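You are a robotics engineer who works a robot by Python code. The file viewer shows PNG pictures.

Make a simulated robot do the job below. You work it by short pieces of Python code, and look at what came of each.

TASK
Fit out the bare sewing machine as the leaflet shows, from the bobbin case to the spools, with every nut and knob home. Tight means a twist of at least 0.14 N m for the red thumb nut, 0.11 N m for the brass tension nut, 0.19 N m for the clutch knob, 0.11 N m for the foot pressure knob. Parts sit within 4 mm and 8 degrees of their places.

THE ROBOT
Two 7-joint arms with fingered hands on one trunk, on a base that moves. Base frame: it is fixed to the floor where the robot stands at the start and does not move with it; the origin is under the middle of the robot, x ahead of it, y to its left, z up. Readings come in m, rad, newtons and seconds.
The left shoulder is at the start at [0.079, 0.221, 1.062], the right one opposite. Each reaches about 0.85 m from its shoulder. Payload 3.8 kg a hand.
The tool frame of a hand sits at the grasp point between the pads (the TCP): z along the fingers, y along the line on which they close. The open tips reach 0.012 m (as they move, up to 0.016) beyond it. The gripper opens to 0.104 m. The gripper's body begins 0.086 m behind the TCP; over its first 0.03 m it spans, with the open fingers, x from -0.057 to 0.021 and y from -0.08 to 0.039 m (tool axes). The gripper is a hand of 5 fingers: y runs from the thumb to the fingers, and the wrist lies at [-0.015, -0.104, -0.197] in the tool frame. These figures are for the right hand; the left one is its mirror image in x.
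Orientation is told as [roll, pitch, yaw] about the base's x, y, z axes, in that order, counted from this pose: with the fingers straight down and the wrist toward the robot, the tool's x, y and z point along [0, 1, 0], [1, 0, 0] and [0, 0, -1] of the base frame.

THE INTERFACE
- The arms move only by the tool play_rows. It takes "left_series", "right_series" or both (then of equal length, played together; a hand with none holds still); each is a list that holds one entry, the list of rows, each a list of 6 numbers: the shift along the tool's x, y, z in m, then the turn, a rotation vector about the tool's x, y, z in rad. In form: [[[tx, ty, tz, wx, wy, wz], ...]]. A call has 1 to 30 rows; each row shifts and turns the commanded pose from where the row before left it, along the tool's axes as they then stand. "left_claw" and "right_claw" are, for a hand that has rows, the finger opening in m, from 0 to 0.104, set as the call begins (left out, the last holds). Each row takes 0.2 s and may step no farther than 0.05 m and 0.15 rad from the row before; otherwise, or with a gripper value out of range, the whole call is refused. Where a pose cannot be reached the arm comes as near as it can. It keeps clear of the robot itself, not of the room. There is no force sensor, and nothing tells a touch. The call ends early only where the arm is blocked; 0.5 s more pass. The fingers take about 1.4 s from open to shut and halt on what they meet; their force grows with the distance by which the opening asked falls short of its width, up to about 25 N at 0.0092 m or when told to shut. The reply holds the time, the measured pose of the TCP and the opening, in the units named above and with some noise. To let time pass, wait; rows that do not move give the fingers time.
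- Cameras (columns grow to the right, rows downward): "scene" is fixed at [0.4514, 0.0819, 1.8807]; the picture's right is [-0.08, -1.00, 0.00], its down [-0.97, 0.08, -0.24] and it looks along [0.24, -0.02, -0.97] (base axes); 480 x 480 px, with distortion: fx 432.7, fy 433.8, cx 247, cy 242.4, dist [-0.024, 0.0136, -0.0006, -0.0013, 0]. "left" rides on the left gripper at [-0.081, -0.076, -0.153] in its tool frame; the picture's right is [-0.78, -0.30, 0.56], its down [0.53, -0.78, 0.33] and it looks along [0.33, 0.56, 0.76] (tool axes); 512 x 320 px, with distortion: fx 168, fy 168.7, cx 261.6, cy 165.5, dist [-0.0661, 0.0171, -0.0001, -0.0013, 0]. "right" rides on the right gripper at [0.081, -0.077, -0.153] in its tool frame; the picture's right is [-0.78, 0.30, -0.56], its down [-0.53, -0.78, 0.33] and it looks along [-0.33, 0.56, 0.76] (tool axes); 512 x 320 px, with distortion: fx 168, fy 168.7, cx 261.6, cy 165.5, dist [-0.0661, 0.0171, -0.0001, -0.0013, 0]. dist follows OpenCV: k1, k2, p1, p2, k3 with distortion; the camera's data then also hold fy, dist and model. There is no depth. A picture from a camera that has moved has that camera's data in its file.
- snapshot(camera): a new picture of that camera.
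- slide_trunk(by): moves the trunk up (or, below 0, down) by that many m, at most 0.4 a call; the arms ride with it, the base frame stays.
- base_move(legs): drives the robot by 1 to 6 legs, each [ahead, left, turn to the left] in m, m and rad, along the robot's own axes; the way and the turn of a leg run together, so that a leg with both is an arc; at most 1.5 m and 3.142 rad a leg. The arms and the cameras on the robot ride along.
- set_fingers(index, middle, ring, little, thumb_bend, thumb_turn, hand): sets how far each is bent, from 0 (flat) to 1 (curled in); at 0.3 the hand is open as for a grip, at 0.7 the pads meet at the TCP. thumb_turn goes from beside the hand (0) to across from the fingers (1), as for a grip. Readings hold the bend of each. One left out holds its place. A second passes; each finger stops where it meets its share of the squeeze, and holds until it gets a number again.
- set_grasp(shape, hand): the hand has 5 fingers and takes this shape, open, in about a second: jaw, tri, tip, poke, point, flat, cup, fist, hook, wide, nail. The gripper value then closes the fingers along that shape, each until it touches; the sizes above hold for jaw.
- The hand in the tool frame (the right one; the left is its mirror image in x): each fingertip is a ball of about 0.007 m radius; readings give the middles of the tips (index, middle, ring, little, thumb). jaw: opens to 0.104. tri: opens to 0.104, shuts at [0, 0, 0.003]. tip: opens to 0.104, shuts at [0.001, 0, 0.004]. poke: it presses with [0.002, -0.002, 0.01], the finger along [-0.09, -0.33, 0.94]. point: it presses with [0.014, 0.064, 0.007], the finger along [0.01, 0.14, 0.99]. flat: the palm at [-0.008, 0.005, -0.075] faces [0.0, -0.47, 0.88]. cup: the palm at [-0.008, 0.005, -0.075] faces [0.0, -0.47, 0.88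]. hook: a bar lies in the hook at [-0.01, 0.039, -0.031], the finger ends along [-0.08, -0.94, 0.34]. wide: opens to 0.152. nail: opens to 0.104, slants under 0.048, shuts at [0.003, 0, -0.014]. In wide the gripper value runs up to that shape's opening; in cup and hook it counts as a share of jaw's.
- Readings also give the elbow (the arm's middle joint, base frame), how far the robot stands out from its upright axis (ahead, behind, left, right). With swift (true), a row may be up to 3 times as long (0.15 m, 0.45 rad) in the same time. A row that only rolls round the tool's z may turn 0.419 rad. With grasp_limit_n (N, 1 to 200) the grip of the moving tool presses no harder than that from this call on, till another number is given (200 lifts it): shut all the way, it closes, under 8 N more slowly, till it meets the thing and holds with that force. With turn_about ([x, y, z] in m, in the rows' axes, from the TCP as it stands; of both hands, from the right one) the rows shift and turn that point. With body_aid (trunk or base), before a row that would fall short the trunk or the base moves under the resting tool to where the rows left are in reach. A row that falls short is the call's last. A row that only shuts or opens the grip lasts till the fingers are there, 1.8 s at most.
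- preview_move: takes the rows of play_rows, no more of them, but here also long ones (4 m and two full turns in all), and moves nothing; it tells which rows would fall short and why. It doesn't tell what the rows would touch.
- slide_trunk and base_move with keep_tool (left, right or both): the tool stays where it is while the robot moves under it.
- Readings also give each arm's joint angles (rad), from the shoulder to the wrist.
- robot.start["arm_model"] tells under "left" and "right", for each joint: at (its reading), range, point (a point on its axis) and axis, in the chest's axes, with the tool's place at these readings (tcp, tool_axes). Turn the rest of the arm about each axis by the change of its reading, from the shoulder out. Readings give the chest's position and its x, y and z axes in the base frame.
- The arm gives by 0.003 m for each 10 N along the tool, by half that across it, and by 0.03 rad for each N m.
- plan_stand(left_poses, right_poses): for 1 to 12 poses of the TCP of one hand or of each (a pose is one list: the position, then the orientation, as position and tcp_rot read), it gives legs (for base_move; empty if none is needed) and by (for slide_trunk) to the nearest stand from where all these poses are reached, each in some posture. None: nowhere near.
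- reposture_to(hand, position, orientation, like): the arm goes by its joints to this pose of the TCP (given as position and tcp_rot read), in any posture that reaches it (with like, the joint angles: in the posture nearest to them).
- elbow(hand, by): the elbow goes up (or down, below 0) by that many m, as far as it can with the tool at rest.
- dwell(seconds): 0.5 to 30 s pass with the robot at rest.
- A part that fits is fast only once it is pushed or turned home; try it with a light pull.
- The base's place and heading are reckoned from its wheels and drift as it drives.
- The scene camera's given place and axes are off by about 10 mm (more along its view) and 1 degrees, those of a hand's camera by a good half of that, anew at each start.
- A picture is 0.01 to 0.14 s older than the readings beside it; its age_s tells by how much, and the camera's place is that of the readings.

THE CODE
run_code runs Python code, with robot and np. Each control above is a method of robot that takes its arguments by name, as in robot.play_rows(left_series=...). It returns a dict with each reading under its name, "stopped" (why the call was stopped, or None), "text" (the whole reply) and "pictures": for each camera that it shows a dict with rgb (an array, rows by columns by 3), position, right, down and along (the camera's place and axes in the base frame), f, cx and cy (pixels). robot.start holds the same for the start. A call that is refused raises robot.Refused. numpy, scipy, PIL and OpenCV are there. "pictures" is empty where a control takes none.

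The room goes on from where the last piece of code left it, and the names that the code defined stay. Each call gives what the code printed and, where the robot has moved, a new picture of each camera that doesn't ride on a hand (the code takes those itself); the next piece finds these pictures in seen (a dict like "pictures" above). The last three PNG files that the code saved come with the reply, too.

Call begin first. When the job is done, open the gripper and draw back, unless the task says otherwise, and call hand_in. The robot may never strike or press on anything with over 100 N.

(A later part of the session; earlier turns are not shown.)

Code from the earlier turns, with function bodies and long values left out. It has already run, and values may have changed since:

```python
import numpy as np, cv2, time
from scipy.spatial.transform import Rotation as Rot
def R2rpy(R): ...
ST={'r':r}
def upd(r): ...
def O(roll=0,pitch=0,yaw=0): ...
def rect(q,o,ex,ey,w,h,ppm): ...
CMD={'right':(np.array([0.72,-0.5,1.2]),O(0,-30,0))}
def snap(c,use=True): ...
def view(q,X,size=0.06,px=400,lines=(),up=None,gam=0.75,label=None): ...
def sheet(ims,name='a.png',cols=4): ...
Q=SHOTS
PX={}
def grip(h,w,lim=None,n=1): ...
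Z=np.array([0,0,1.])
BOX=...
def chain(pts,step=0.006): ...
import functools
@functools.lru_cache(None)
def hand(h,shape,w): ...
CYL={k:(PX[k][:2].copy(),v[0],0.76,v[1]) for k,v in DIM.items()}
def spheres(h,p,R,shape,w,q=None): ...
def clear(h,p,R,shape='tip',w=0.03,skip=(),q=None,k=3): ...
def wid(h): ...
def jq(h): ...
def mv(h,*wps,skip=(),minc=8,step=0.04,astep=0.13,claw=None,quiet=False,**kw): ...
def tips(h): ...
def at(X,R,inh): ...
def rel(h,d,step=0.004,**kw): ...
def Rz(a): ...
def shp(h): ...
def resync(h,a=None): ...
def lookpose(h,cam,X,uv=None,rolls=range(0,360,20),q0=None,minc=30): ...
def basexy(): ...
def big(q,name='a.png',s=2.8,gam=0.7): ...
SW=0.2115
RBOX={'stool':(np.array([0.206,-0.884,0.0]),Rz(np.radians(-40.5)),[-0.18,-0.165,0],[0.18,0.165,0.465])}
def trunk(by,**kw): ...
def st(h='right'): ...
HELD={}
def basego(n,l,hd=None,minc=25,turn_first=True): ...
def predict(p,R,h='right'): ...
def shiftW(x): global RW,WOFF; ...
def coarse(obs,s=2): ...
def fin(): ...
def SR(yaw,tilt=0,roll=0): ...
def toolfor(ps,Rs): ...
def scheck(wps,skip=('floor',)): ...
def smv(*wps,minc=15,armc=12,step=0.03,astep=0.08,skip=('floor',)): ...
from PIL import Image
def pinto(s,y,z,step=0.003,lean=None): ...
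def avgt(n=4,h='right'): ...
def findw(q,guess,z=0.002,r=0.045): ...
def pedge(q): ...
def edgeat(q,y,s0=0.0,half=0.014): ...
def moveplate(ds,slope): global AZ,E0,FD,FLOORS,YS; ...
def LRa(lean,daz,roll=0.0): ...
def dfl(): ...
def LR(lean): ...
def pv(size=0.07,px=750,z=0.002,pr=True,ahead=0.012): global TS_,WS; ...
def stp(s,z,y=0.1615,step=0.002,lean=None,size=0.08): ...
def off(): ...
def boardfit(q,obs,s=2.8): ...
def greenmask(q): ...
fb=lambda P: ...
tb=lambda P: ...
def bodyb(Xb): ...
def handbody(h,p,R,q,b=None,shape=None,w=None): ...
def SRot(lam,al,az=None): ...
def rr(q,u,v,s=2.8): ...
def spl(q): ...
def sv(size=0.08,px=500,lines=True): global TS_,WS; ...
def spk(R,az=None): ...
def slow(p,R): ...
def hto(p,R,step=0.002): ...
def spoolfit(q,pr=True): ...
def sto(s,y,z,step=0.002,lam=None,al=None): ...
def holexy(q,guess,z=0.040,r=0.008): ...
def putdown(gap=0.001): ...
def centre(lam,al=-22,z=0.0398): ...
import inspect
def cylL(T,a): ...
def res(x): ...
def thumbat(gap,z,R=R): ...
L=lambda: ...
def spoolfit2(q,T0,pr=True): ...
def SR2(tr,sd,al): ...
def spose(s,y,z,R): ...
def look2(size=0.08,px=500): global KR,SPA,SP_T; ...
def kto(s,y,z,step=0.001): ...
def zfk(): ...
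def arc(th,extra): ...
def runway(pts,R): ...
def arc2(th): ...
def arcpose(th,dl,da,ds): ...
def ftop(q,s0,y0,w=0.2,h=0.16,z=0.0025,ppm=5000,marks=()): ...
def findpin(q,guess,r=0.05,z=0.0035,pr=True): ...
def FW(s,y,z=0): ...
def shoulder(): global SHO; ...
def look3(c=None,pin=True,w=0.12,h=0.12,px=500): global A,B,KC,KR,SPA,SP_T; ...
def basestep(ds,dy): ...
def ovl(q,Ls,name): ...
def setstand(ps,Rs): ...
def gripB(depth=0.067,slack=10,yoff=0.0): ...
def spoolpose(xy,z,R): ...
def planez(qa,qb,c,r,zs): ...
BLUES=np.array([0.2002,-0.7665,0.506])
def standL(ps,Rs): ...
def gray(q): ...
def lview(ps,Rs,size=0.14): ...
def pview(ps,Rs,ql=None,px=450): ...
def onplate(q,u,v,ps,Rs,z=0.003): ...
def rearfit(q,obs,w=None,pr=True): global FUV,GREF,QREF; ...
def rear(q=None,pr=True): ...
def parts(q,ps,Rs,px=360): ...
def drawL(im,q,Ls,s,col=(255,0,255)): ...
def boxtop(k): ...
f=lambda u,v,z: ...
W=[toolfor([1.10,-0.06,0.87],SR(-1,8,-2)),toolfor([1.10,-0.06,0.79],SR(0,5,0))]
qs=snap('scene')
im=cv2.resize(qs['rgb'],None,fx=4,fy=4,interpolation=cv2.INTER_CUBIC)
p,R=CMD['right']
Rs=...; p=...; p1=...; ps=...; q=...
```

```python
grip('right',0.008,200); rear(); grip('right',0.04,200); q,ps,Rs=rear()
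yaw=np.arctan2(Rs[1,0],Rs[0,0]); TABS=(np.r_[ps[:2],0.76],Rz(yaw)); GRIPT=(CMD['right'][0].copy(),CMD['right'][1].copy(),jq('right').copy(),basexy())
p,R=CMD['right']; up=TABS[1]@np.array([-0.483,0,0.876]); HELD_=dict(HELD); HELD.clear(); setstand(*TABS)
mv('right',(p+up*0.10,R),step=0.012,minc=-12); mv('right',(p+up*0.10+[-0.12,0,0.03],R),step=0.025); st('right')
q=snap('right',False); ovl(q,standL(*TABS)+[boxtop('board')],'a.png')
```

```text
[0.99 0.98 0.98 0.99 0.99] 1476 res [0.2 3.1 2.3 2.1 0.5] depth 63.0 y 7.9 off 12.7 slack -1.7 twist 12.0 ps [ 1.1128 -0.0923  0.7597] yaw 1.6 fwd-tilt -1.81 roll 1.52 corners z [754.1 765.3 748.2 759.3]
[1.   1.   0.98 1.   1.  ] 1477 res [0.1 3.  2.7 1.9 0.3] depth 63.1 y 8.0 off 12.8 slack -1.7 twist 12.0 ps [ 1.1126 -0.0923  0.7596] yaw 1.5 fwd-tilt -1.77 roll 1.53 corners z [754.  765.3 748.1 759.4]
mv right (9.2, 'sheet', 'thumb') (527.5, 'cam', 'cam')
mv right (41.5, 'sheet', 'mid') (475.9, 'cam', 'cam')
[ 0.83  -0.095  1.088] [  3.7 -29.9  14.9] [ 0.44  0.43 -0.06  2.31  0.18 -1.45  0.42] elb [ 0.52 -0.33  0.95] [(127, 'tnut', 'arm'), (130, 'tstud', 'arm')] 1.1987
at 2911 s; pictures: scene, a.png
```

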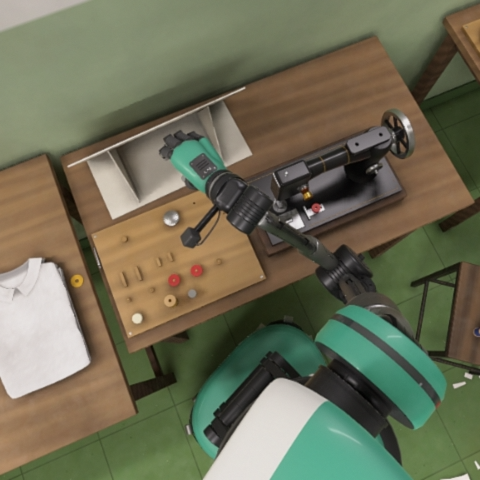

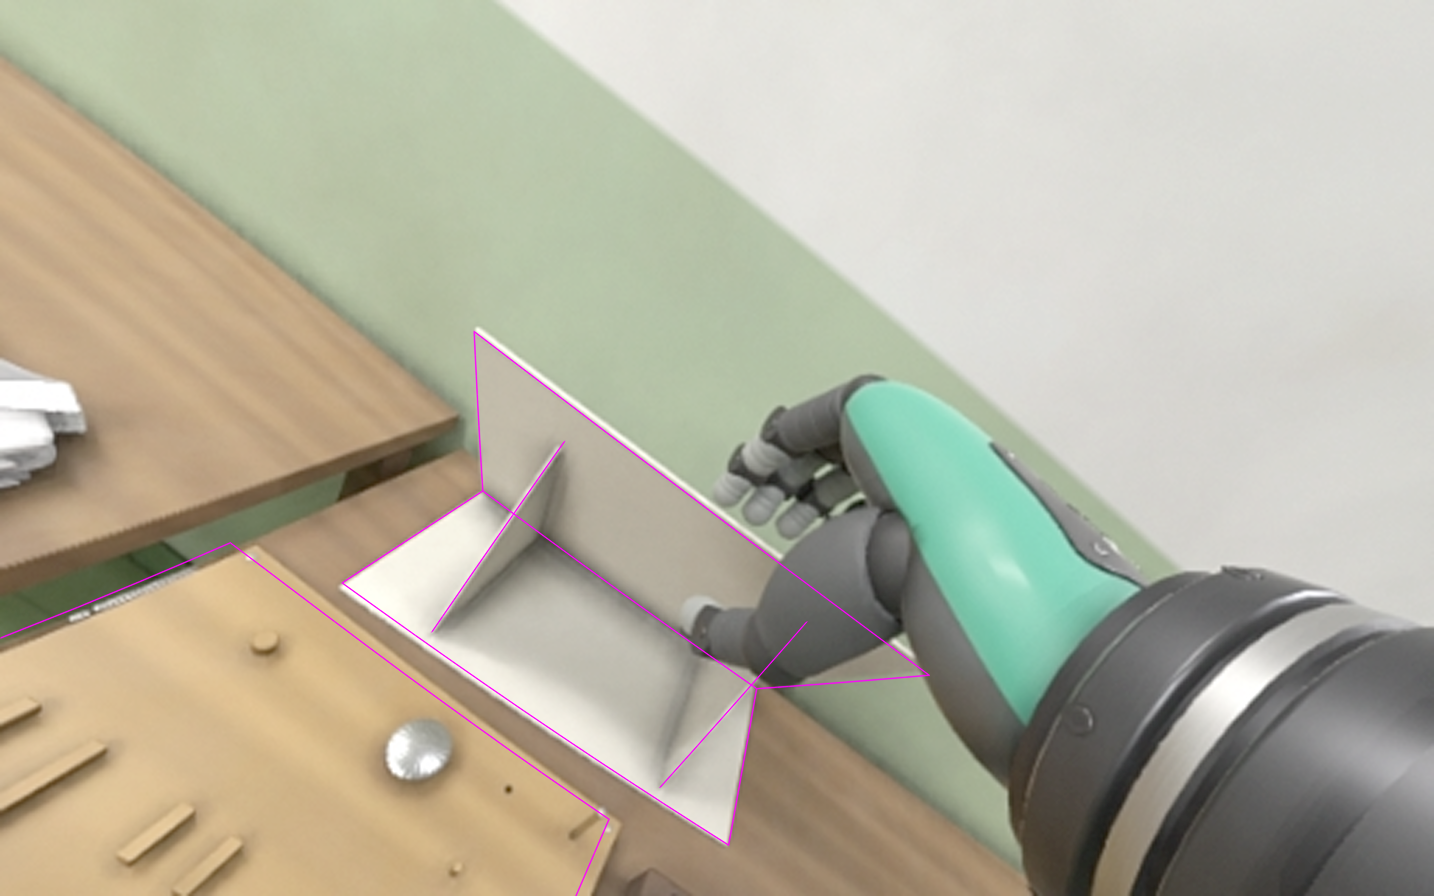

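```python
CYL.pop('pin1',None)
mv('right',([0.82,-0.05,1.15],O(0,-30,25)),step=0.03)
basego(0.23,-0.085,4); st('right'); st('left')
upd(robot.set_grasp(shape='nail',hand='left')); grip('left',0.02,200)
mv('left',([0.72,0.33,1.05],O(0,-15,0)),step=0.03); trunk(-0.10); st('left'); st('right')
mv('left',([0.76,0.29,0.92],O(0,0,0)),step=0.03); st('left')
ql=snap('left',False); big(ql,'a.png'); qr=snap('right',False); big(qr,'b.png');
```

```text
mv right (87.7, 'tnut', 'arm') (461.4, 'cam', 'cam')
base clr (47, 'sideleg')
None [ 0.243 -0.075  0.074]
None [ 0.232 -0.083  0.068]
[ 0.785 -0.24   1.153] [  0.1 -30.1   6.9] [ 0.71  0.4  -0.16  2.24  0.29 -1.59  0.35] elb [ 0.47 -0.4   0.99] [(156, 'hstud', 'thumb'), (157, 'head', 'thumb')] 1.1987
[0.739 0.411 1.   ] [ -0.  -30.    3.8] [-0.1   0.97  0.39  1.9   0.95 -0.7   0.09] elb [0.23 0.39 1.04] [(142, 'shirt', 'thumb'), (180, 'side', 'thumb')] 1.1987
mv left (143.6, 'shirt', 'thumb') (371.5, 'cam', 'cam')
trunk (np.float64(0.0289), np.float64(1.0937), np.float64(12.19)) [-0.17, 0.287] stands [0.582, 0.355, 0.556, 0.399]
[0.719 0.33  0.951] [ -0.1 -15.   -0. ] [ 0.16  1.06  0.41  2.15  1.03 -1.24  0.27] elb [0.29 0.4  0.95] [(94, 'shirt', 'thumb'), (132, 'side', 'thumb')] 1.0937
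[ 0.783 -0.24   1.053] [  0.1 -30.3   6.9] [ 0.81  0.4  -0.13  2.35  0.31 -1.69  0.36] elb [ 0.5  -0.4   0.88] [(63, 'head', 'thumb'), (69, 'hstud', 'thumb')] 1.0937
mv left (64.0, 'shirt', 'index') (336.6, 'cam', 'cam')
[0.761 0.291 0.919] [ 0.2  0.2 -0. ] [ 0.81  1.07 -0.28  1.91  1.02 -1.44  0.38] elb [0.37 0.4  0.98] [(62, 'shirt', 'index'), (100, 'side', 'index')] 1.0924
at 2923 s; pictures: scene, a.png, b.png
```

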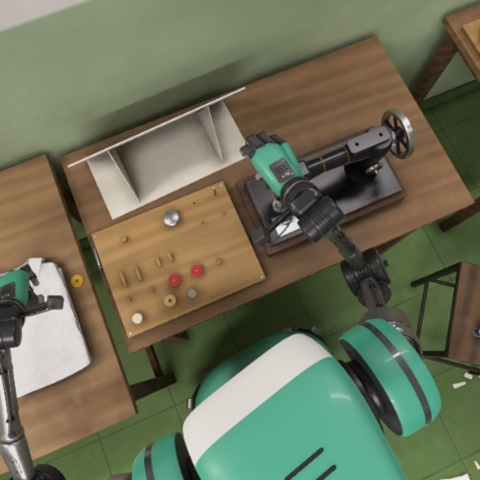

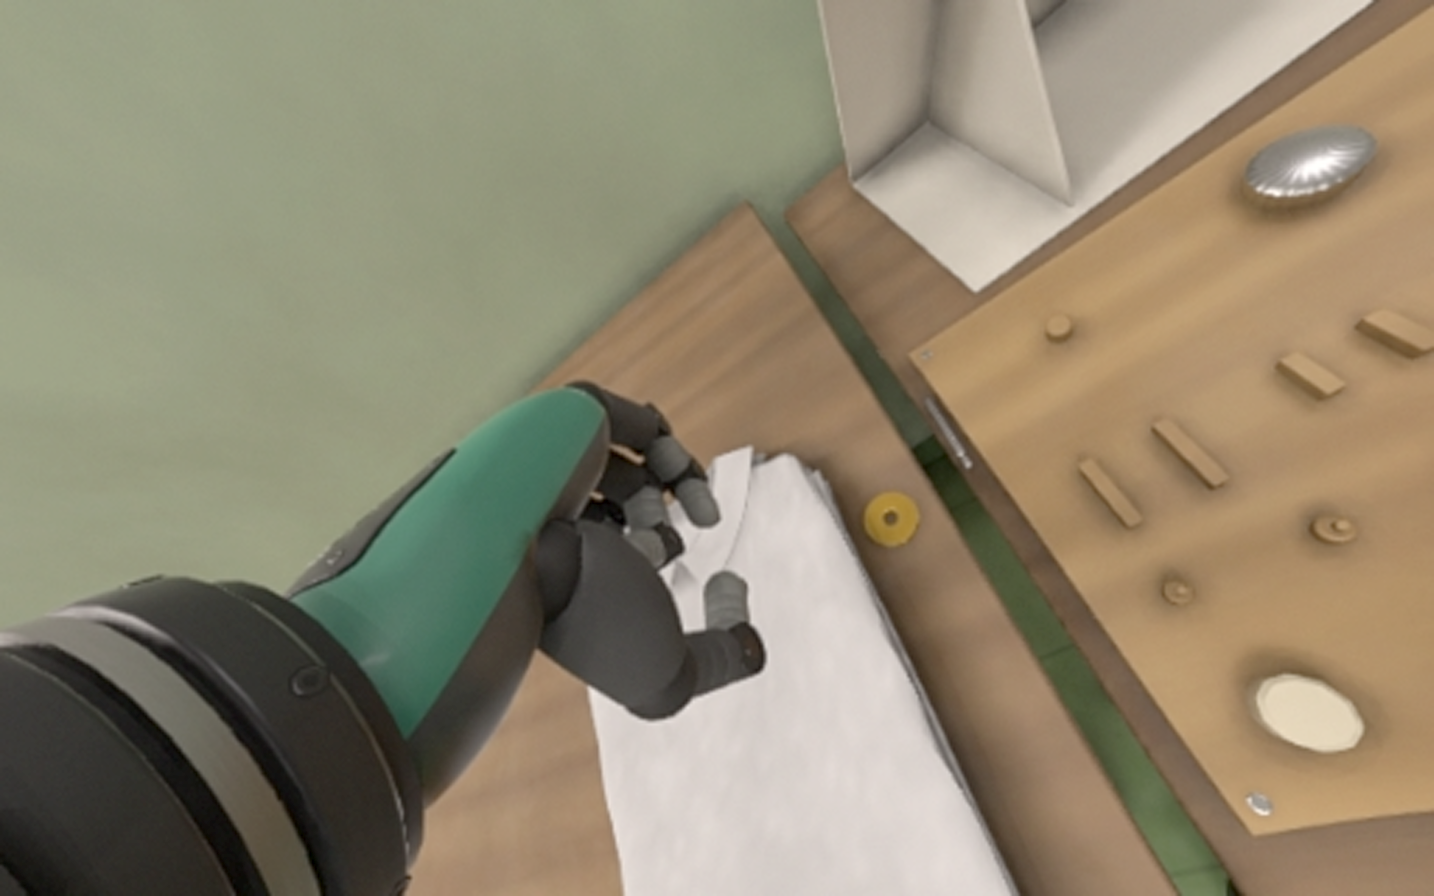

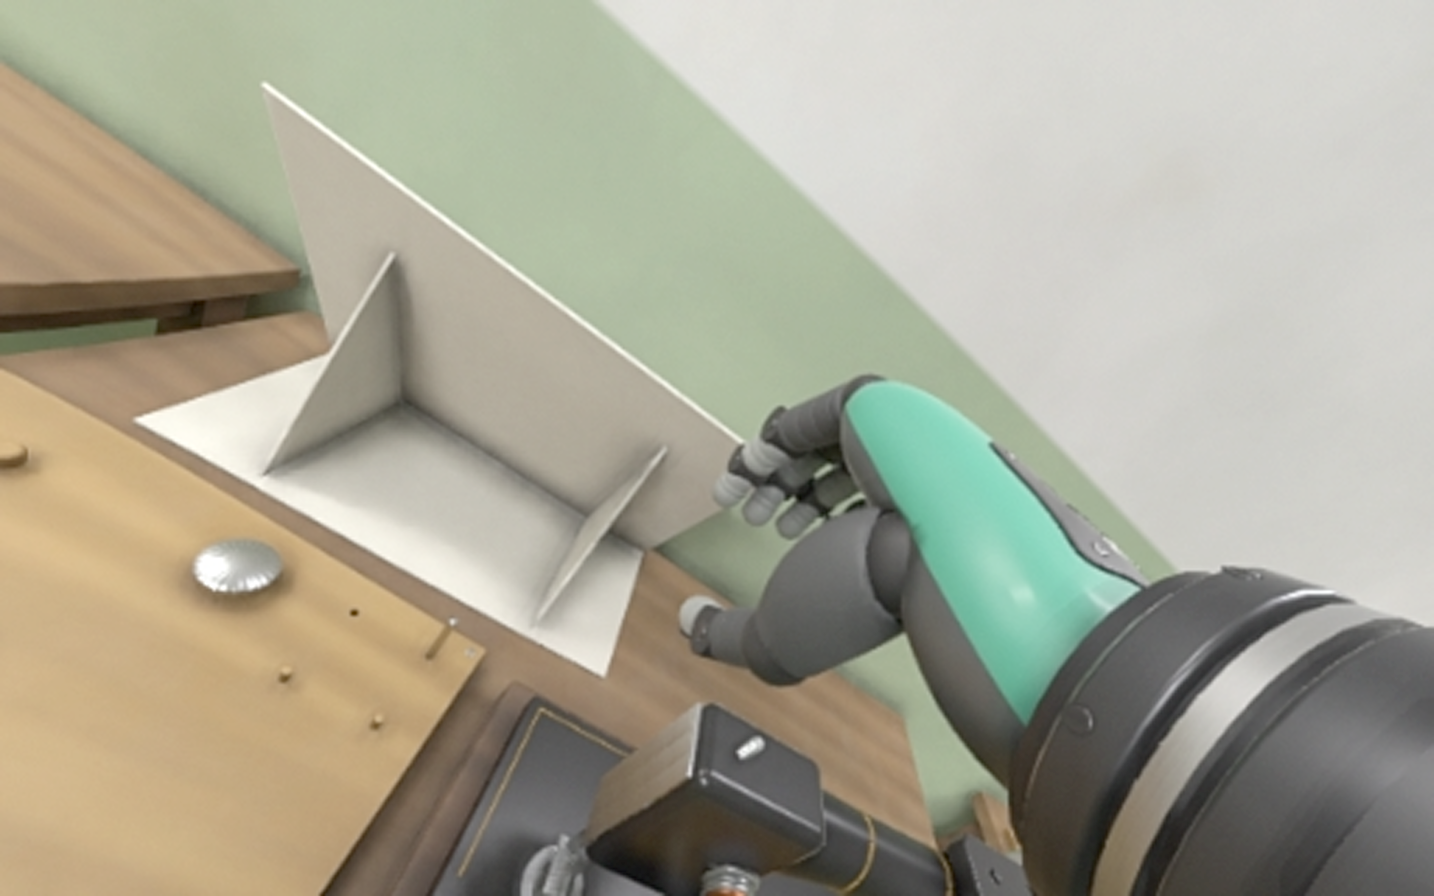

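```python
obs=[(ql,PX['cream'],1310,712),(ql,[0.8413,-0.0241,0.792],1310,160),(ql,[0.6888,0.0916,0.786],1343,526),(ql,[0.6895,0.1529,0.786],1184,591),(qr,[0.8413,-0.0241,0.792],238,562),(qr,[0.8604,-0.0943,0.774],353,612),(qr,[0.7615,-0.298,0.993],759,742),(qr,[0.8597,-0.1561,0.774],429,656)]
x_=coarse(obs,2.8); shiftW(x_)
c0=np.array([0.75,-0.25,0]); f=lambda P:c0+Rz(x_[2])@(P-c0)+np.r_[x_[:2],0]
TABS=(f(TABS[0]),Rz(x_[2])@TABS[1]); setstand(*TABS); BLUES=f(BLUES); CYL['blueS']=(BLUES[:2],0.0145,0.466,0.506); RBOX['stool']=(f(RBOX['stool'][0]),Rz(x_[2])@RBOX['stool'][1],*RBOX['stool'][2:])
ql=snap('left',False); qr=snap('right',False)
def tview(q,n0,l0,z,w=0.08,h=0.12,ppm=6000,gam=0.7,marks=()):
    im=rect(q,np.array([n0+h/2,l0+w/2,z]),np.array([0,-1.,0]),np.array([-1.,0,0]),w+1e-9,h+1e-9,ppm); im=np.ascontiguousarray((255*(im/255.)**gam).astype(np.uint8))
    for s in np.arange(np.ceil((n0-h/2)/0.01)*0.01,n0+h/2,0.01):
        v=int((n0+h/2-s)*ppm); cv2.line(im,(0,v),(8,v),(255,255,0),1); cv2.putText(im,'%d'%round(s*1e3),(10,v+4),0,0.4,(255,255,0),1)
    for y in np.arange(np.ceil((l0-w/2)/0.01)*0.01,l0+w/2,0.01):
        u=int((l0+w/2-y)*ppm); cv2.line(im,(u,0),(u,8),(255,255,0),1); cv2.putText(im,'%d'%round(y*1e3),(u-10,20),0,0.4,(255,255,0),1)
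    for m in marks: cv2.drawMarker(im,(int((l0+w/2-m[1])*ppm),int((n0+h/2-m[0])*ppm)),(255,0,255),cv2.MARKER_CROSS,9,1)
    cv2.putText(im,'%d z%.1f'%(q['id'],z*1e3),(im.shape[1]-110,im.shape[0]-8),0,0.45,(255,0,0),1); return im
sheet([tview(ql,0.835,0.195,0.7615),tview(ql,0.835,0.195,0.774),tview(ql,0.79,0.245,0.808)],'a.png',3)
```

```text
coarse [0.2 8.6 4.3] [-0.9  1.3  0.7 -1.6  0.3  0.2 -0.   0.2  0.6  0.1  0.4  0.2 -0.9 -0.9  0.2 -0.1]
at 2923 s; pictures: a.png
```

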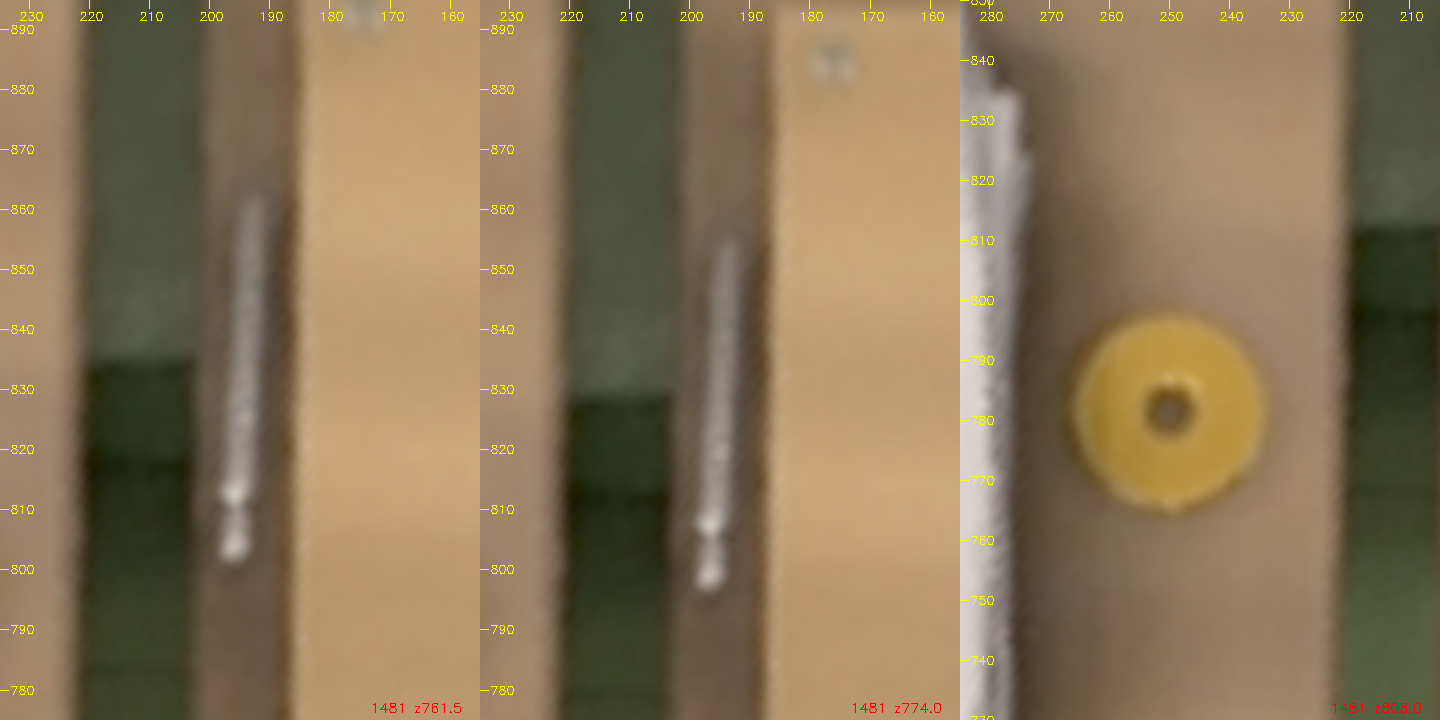

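```python
BOX['side']=(np.array([0.42,0.221,0.775]),np.array([1.145,1.97,0.807])); BOX['shirt']=(np.array([0.57,0.274,0.8]),np.array([0.86,0.49,0.84])); BOX['table']=(BOX['table'][0],np.array([1.15,0.202,0.76])); BOX['board']=(BOX['board'][0],np.array([0.893,0.187,0.774]))
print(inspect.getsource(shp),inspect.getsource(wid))
mv('left',([0.72,0.36,1.02],O(0,-15,0)),([0.70,0.52,1.05],O(0,-30,0)),step=0.035)
mv('right',([0.80,-0.20,1.11],O(0,-25,15)),step=0.03)
basego(0.235,-0.02,24); st('right'); st('left')
```

```text
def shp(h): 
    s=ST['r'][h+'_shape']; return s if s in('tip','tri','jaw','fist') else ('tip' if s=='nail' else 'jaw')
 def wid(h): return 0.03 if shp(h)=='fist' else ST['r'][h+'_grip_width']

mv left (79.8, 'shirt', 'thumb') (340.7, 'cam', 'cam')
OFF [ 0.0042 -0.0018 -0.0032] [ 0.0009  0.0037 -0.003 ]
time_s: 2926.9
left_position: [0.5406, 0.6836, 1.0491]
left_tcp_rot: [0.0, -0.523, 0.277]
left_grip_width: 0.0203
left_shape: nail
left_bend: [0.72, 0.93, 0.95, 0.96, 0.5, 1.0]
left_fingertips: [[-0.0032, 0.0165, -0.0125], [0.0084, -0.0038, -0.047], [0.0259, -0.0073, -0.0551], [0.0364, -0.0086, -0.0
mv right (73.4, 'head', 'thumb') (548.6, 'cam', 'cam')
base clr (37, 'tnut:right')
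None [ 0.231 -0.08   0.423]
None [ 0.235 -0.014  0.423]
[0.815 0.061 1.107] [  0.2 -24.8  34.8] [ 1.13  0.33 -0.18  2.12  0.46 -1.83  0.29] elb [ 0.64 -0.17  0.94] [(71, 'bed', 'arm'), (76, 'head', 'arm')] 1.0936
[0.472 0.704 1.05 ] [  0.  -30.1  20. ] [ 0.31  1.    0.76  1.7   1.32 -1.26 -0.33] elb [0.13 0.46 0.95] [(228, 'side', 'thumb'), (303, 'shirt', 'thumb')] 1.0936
at 2930 s; pictures: scene
```

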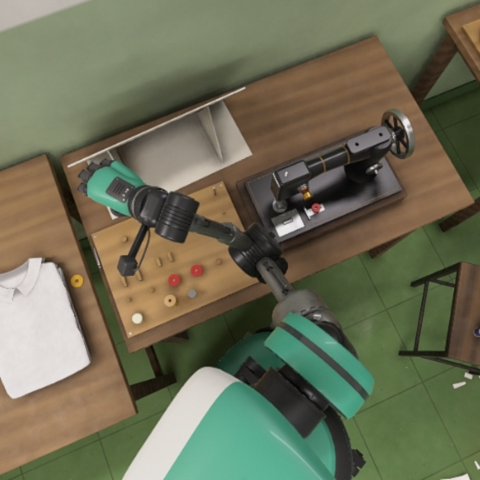

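```python
upd(robot.set_grasp(shape='point',hand='right')); print(tips('right'),ST['r']['right_shape'],ST['r']['right_grip_width'])
IT=tips('right')[0].copy(); _hand0=hand
@functools.lru_cache(None)
def hand(h,shape,w):
    if shape!='point': return _hand0(h,shape,w)
    S,N=_hand0('right','tip',0.004); k=[i for i,n in enumerate(N) if n not in('index','thumb')]; S=list(S[k]); N=[N[i] for i in k]
    for nm,L_ in(('index',chain([(0.011,0.031,-0.08,0.0095),(0.013,0.056,-0.045,0.009),(0.014,0.061,-0.02,0.008),(*IT,0.007)])),('thumb',chain([(0.003,-0.028,-0.095,0.016),(0.008,-0.025,-0.07,0.016),(0.012,-0.02,-0.05,0.012),(*THP,0.009)]))): S+=list(L_); N+=[nm]*len(L_)
    S=np.array(S)
    if h=='left': S[:,0]*=-1
    return S,N
THP=tips('right')[4].copy()
def shp(h):
    s=ST['r'][h+'_shape']; return s if s in('tip','tri','jaw','fist','point') else ('tip' if s=='nail' else 'jaw')
print(resync('right',snap('right',False)))
for yaw in (20,30,40):
    R=O(0,0,yaw)
    print(yaw,[(clear('right',at(X,R,IT),R,'point',0.0,skip=('table',),k=2),predict(at(X,R,IT),R)[:3]) for X in([0.83,0.206,0.767],[0.90,0.199,0.767])])
```

```text
[[ 0.0144  0.0661 -0.0022]
 [-0.0085 -0.0076 -0.0519]
 [-0.0248 -0.0112 -0.0575]
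 [-0.0389 -0.0103 -0.0625]
 [ 0.0189  0.0327 -0.0263]] point 0.0001
(array([-0.4,  1.2,  0.1]), array([ 0.    ,  0.0003, -0.    ]))
20 [([(8.6, 'side', 'index'), (10.5, 'board', 'index')], (np.float64(0.0001), array([ 0.69,  0.15, -0.61,  1.76, -0.01, -1.55,  0.68]), array([ 0.54, -0.15,  0.84]))), ([(4.5, 'board', 'index'), (12.8, 'wpeg', 'little')], (np.float64(0.0), array([ 0.8 ,  0.14, -0.52,  1.54,  0.05, -1.44,  0.58]), array([ 0.57, -0.14,  0.86])))]
30 [([(8.9, 'side', 'index'), (9.2, 'board', 'thumb')], (np.float64(0.0), array([ 0.67,  0.2 , -0.55,  1.78,  0.12, -1.48,  0.49]), array([ 0.54, -0.17,  0.84]))), ([(4.3, 'board', 'index'), (10.2, 'wpeg', 'ring')], (np.float64(0.0), array([ 0.79,  0.19, -0.48,  1.55,  0.19, -1.37,  0.38]), array([ 0.57, -0.15,  0.86])))]
40 [([(8.1, 'board', 'thumb'), (9.0, 'side', 'index')], (np.float64(0.0), array([ 0.66,  0.24, -0.5 ,  1.77,  0.26, -1.42,  0.29]), array([ 0.55, -0.18,  0.84]))), ([(4.1, 'board', 'index'), (13.7, 'wpeg', 'mid')], (np.float64(0.0), array([ 0.8 ,  0.23, -0.44,  1.52,  0.34, -1.32,  0.17]), array([ 0.58, -0.16,  0.86])))]
at 2932 s; pictures: scene
```

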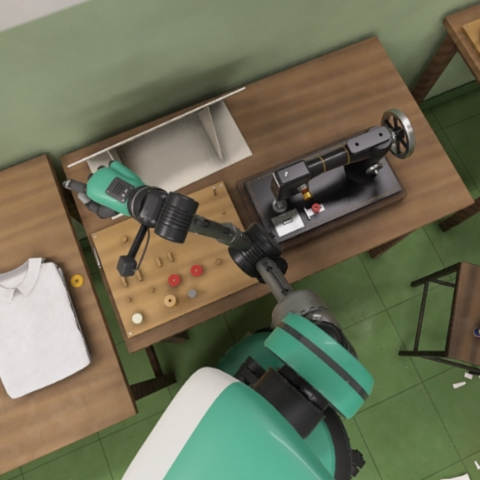

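```python
trunk(0.10); R=O(0,0,28)
mv('right',(at([0.83,0.195,0.98],R,IT),R),step=0.03); upd(robot.elbow(hand='right',by=0.12)); st('right')
mv('right',(at([0.83,0.20,0.85],R,IT),R),step=0.02); st('right'); q1_=snap('right',False); print(resync('right',q1_))
mv('right',(at([0.83,0.203,0.795],R,IT),R),step=0.01,minc=5); st('right'); q=snap('right',False); big(q,'b.png')
sheet([tview(q1_,0.835,0.195,0.7625),tview(q,0.835,0.195,0.7625),tview(q,0.835,0.195,0.774)],'a.png',3)
```

```text
trunk (np.float64(-0.003), np.float64(1.1942), np.float64(5.52)) [-0.27, 0.186] stands [0.627, 0.345, 0.639, 0.387]
mv right (97.2, 'head', 'arm') (452.2, 'cam', 'cam')
[0.779 0.152 0.979] [ 0.1 -0.5 27.6] [ 1.33  0.6  -1.22  1.75  0.77 -1.41  1.01] elb [ 0.64 -0.23  1.12] [(109, 'head', 'arm'), (114, 'sheet', 'little')] 1.199
mv right (40.9, 'side', 'index') (455.0, 'cam', 'cam')
[0.779 0.159 0.85 ] [ 0.1 -0.5 27.7] [ 1.14  0.56 -1.33  1.62  0.56 -1.18  1.08] elb [ 0.62 -0.23  1.07] [(51, 'railA', 'thumb'), (60, 'side', 'index')] 1.1993
(array([0.2, 1.4, 1.4]), array([-0.0057,  0.0065,  0.0052]))
mv right (11.0, 'side', 'index') (495.6, 'cam', 'cam')
[0.779 0.159 0.792] [-0.2  0.2 28.3] [ 1.08  0.51 -1.38  1.5   0.5  -1.08  1.1 ] elb [ 0.61 -0.22  1.05] [(0, 'railA', 'thumb'), (9, 'board', 'index')] 1.199
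at 2941 s; pictures: scene, b.png, a.png
```

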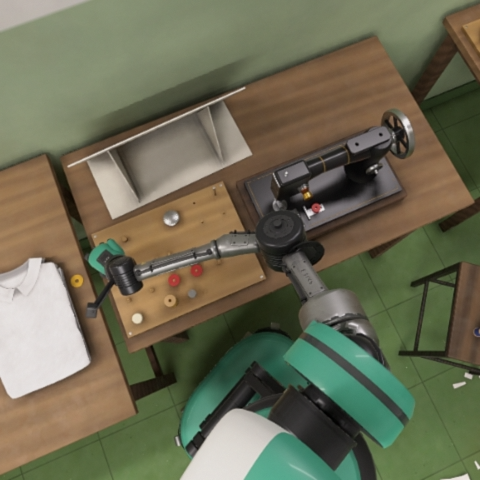

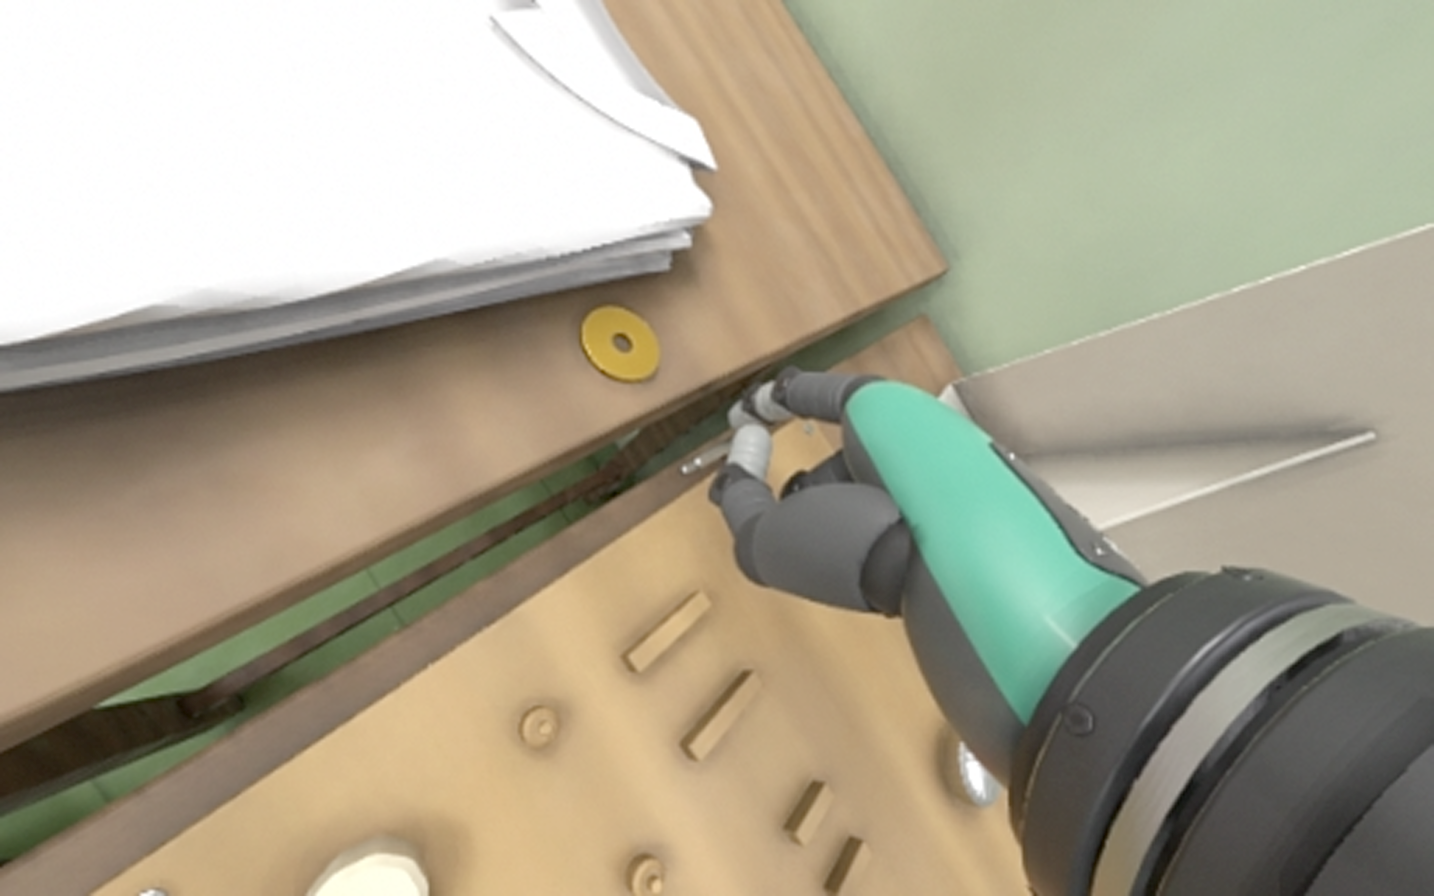

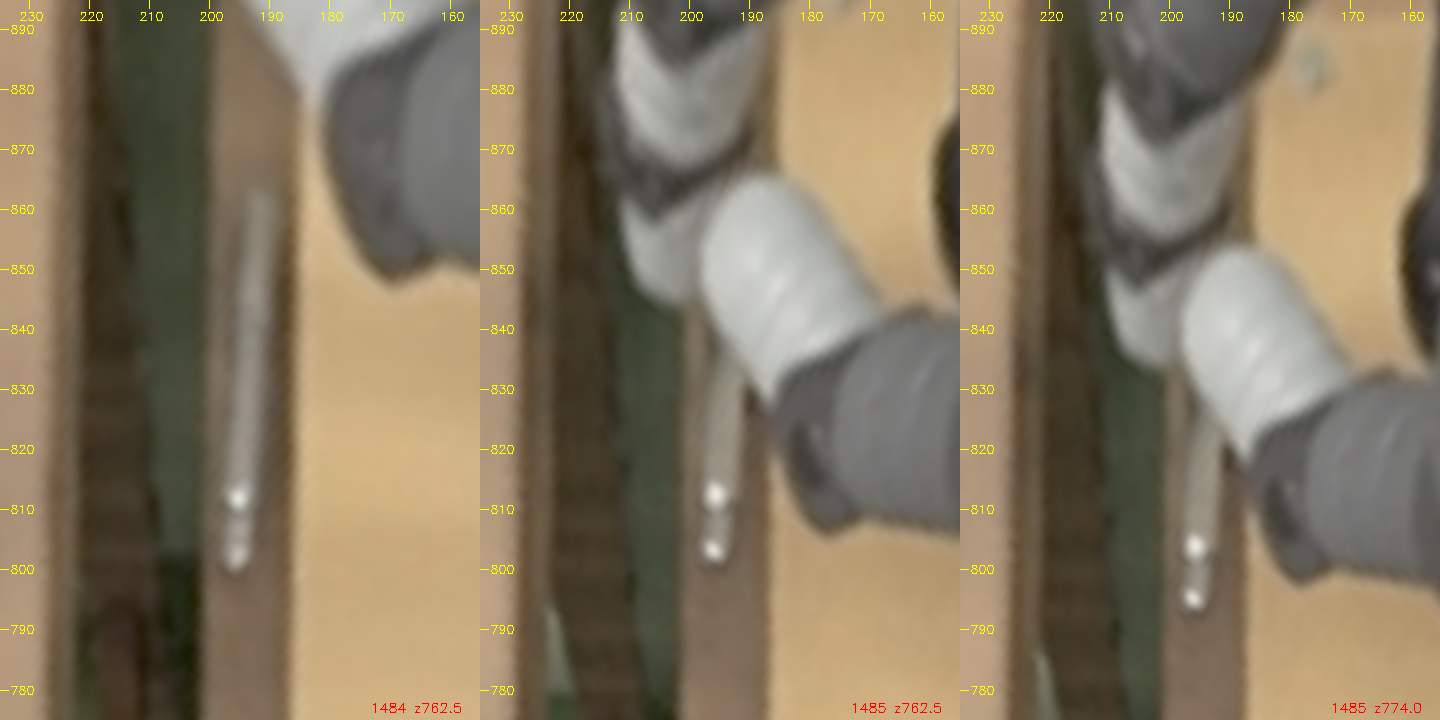

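```python
ims=[]; OFFS=[]
def tipw_(): 
    o=np.mean(OFFS[-3:],0); return CMD['right'][0]+o+CMD['right'][1]@tips('right')[0]
def look4(n0=0.845,l0=0.195,z=0.7625,w=0.07,h=0.13):
    q=snap('right',False); OFFS.append(q['vp']-CMD['right'][0]); T=tipw_(); print(q['id'],'tip',(T*1e3).round(1),'defl',((tips('right')[0]-IT)*1e3).round(1),'d',((OFFS[-1]-np.mean(OFFS[-3:],0))*1e3).round(1))
    ims.append(tview(q,n0,l0,z,w,h,5000)); return q
def tipto(X,step=0.002):
    p,R=CMD['right']; o=np.mean(OFFS[-3:],0); hto(at(X,R,IT)-o,R,step)
look4(); look4(); ims.clear()
tipto([0.836,0.207,0.780],0.004); look4(); ims.pop()
tipto([0.836,0.207,0.7678],0.002); look4()
tipto([0.836,0.2015,0.7678],0.001); look4()
tipto([0.836,0.198,0.7678],0.001); look4()
sheet(ims,'a.png',3)
```

```text
1486 tip [826.4 200.1 793.3] defl [-1.  -4.3  1.6] d [0. 0. 0.]
1487 tip [826.4 200.1 793.3] defl [-1.  -4.3  1.6] d [0. 0. 0.]
1488 tip [832.6 204.  778.5] defl [-1.  -4.3  1.6] d [-0.2 -0.2  0.1]
1489 tip [832.8 204.2 766. ] defl [-1.  -4.3  1.6] d [ 0.4  0.3 -0.6]
1490 tip [833.7 200.  765.1] defl [-0.2 -2.9  2.7] d [0.3 0.1 0.1]
1491 tip [834.6 196.7 766.1] defl [-0.7 -1.9  1.6] d [-0.6  0.   0.1]
at 2947 s; pictures: scene, a.png
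```

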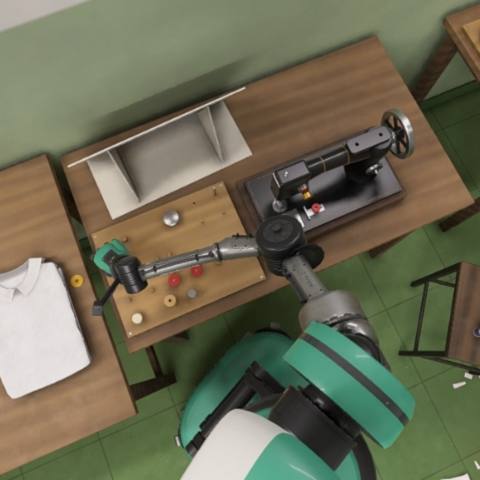

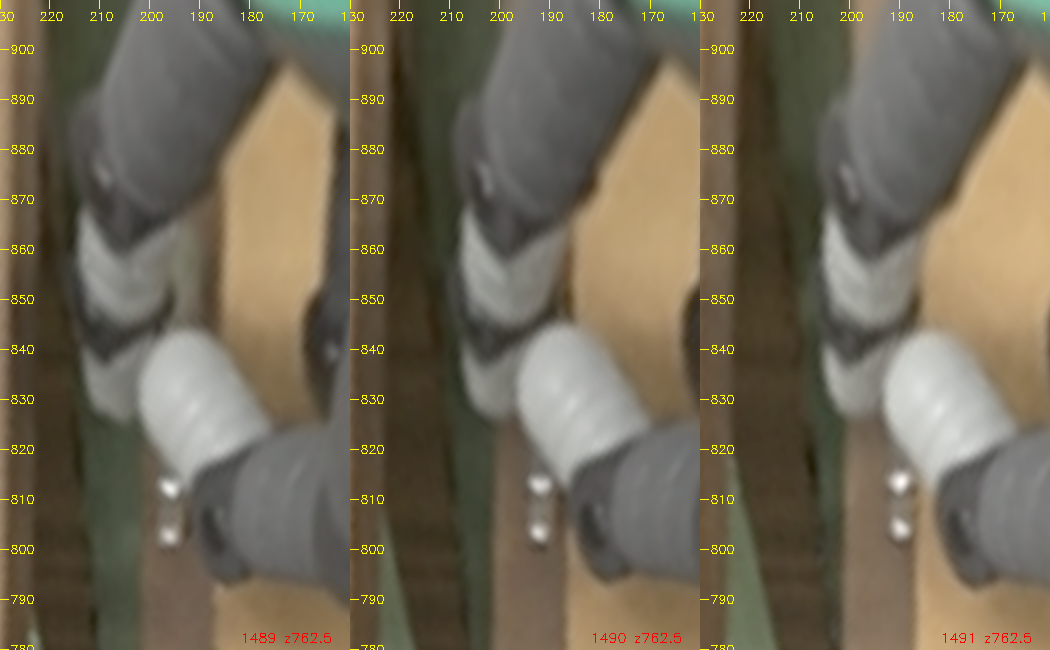

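```python
ims=[]
rel('right',[0.002,-0.0008,0.0012],step=0.001); look4()
rel('right',[0.015,0,0],step=0.002); look4()
sheet(ims,'a.png',2)
```

```text
1492 tip [834.1 196.5 766.6] defl [ 0.7 -3.7  2.3] d [-0.3  0.6 -0.2]
1493 tip [850.  195.4 766.6] defl [-1.  -3.2  2.3] d [-0.  -0.1  0.1]
at 2951 s; pictures: scene, a.png
```

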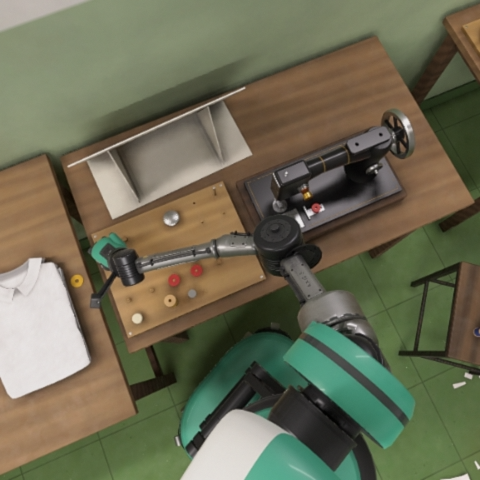

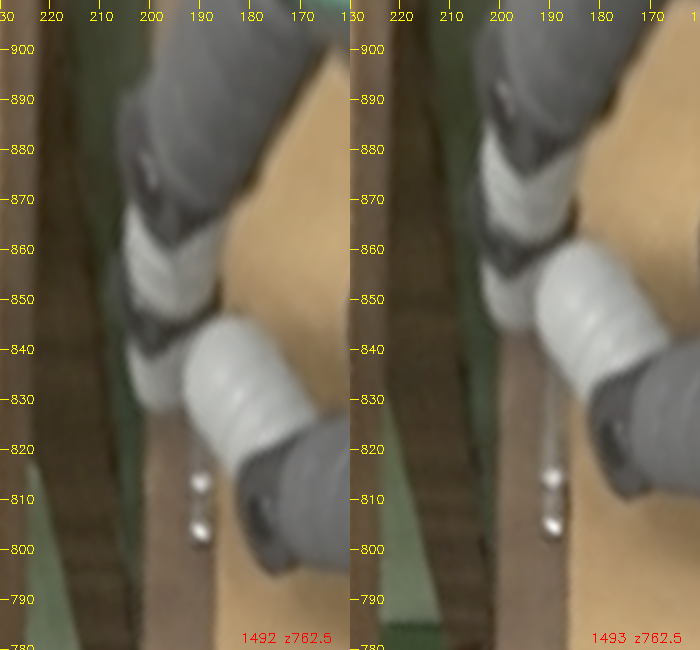

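```python
ims=[]
rel('right',[0,0.003,0.001],step=0.001); rel('right',[0,0.002,0.018],step=0.003); upd(robot.dwell(seconds=0.5)); IT=tips('right')[0].copy(); print(IT)
R=O(0,0,6); o=np.mean(OFFS[-3:],0); g=at([0.786,0.198,0.785],R,IT); print(predict(g,R)[:3],clear('right',at([0.786,0.1955,0.767],R,IT),R,'point',0,skip=('table',),k=4))
mv('right',(g-o,R),step=0.008,astep=0.05,minc=2); look4(0.83); look4(0.83); ims.pop(0)
tipto([0.788,0.1955,0.768],0.002); q=look4(0.83); big(q,'b.png')
sheet(ims,'a.png',2)
```

```text
[0.0137 0.0635 0.0006]
(np.float64(0.0), array([ 1.01,  0.34, -1.38,  1.52,  0.31, -1.44,  1.53]), array([ 0.6 , -0.17,  1.03])) [(2.0, 'board', 'index'), (6.6, 'railA', 'ring'), (14.5, 'side', 'thumb'), (21.2, 'railB', 'little')]
mv right (11.2, 'board', 'index') (452.7, 'cam', 'arm')
1494 tip [786.4 197.6 785.1] defl [0. 0. 0.] d [ 0.8 -1.   0.2]
1495 tip [786.8 197.  785.2] defl [0. 0. 0.] d [ 0.4 -0.4  0.1]
1496 tip [788.1 195.3 767.9] defl [0. 0. 0.] d [-0.6  0.5 -0.3]
at 2959 s; pictures: scene, b.png, a.png
```

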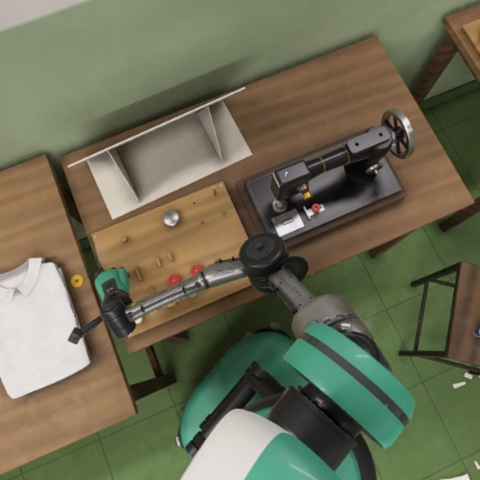

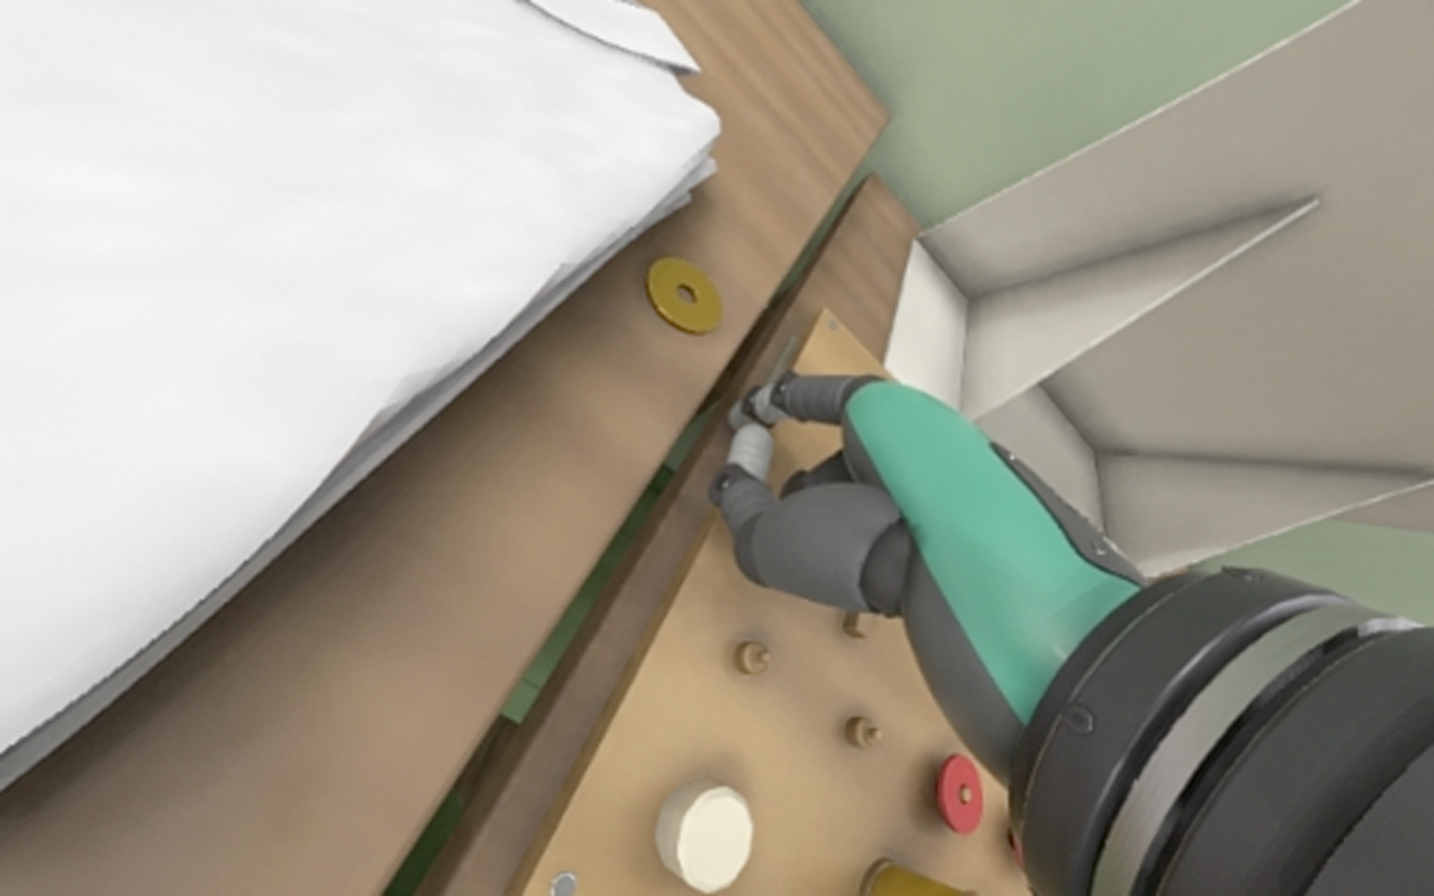

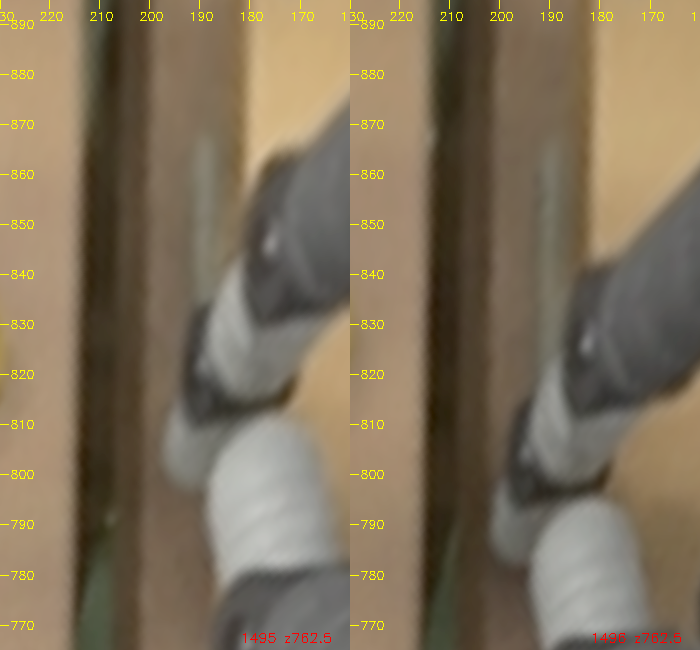

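```python
ims=[]
tipto([0.800,0.1948,0.7678],0.0015); look4(0.845)
tipto([0.812,0.1948,0.7678],0.0015); look4(0.855)
sheet(ims,'a.png',2)
```

```text
1497 tip [799.7 195.1 767.7] defl [0. 0. 0.] d [-0.4  0.3 -0.1]
1498 tip [810.5 194.5 768.4] defl [-0.6 -1.4 -0.7] d [0.2 0.4 0.1]
at 2963 s; pictures: scene, a.png
```

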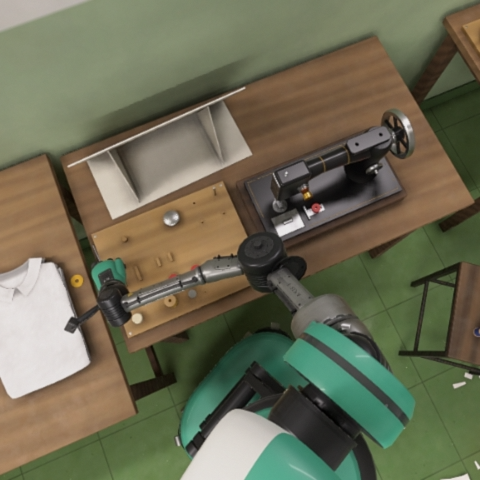

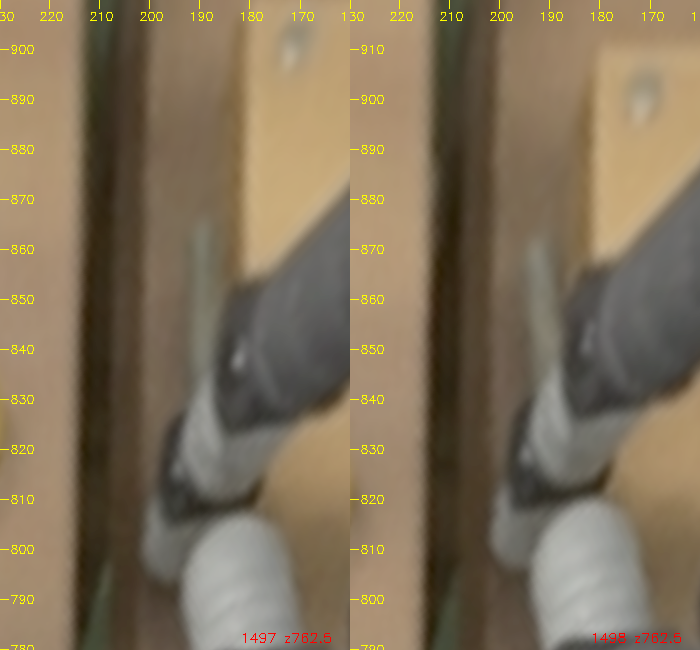

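```python
X=np.array([0.84,0.19,0.765]); Y,b_,M=spheres('right',*CMD['right'],'point',0.0,jq('right'))
for cam in ([0.95,0.215,0.93],[0.92,0.23,0.95],[0.90,0.25,0.98]):
  for uv in ((393,130),(430,200),(330,60)):
    for p,R,qq in lookpose('left',cam,X,uv,minc=25)[:2]:
        S,a_,N=spheres('left',p,R,'tip',0.02,qq); d=(np.linalg.norm(S[:,None]-Y[None],axis=2)-a_[:,None]-b_[None]).min()
        print(cam,uv,p.round(3),np.degrees(R2rpy(R)).round(0),qq.round(2),'hand %.0f'%(d*1e3),clear('left',p,R,'tip',0.02,q=qq,k=1))
```

```text
at 2963 s; pictures: none, as the robot has not moved
```

```python
ims=[view(Q[-1],[0.835,0.19,0.765],0.09,650,gam=0.7)]
rel('right',[-0.012,0.0005,0],step=0.001); q=look4(0.845); ims.pop(); ims.append(view(q,[0.835,0.19,0.765],0.09,650,gam=0.7))
sheet(ims,'b.png',2); ims=[tview(q,0.845,0.195,0.7625,0.07,0.13,5000)]
rel('right',[-0.02,0.003,0.02],step=0.004); rel('right',[-0.02,0.0,0.015],step=0.005); q=look4(0.845)
sheet(ims,'a.png',2)
```

```text
1499 tip [799.1 195.8 768.5] defl [ 0.4 -1.  -0.8] d [ 0.6 -0.8 -0. ]
1500 tip [759.4 198.5 803.6] defl [ 0.4 -1.  -0.8] d [ 0.1 -0.4  0.2]
at 2969 s; pictures: scene, b.png, a.png
```

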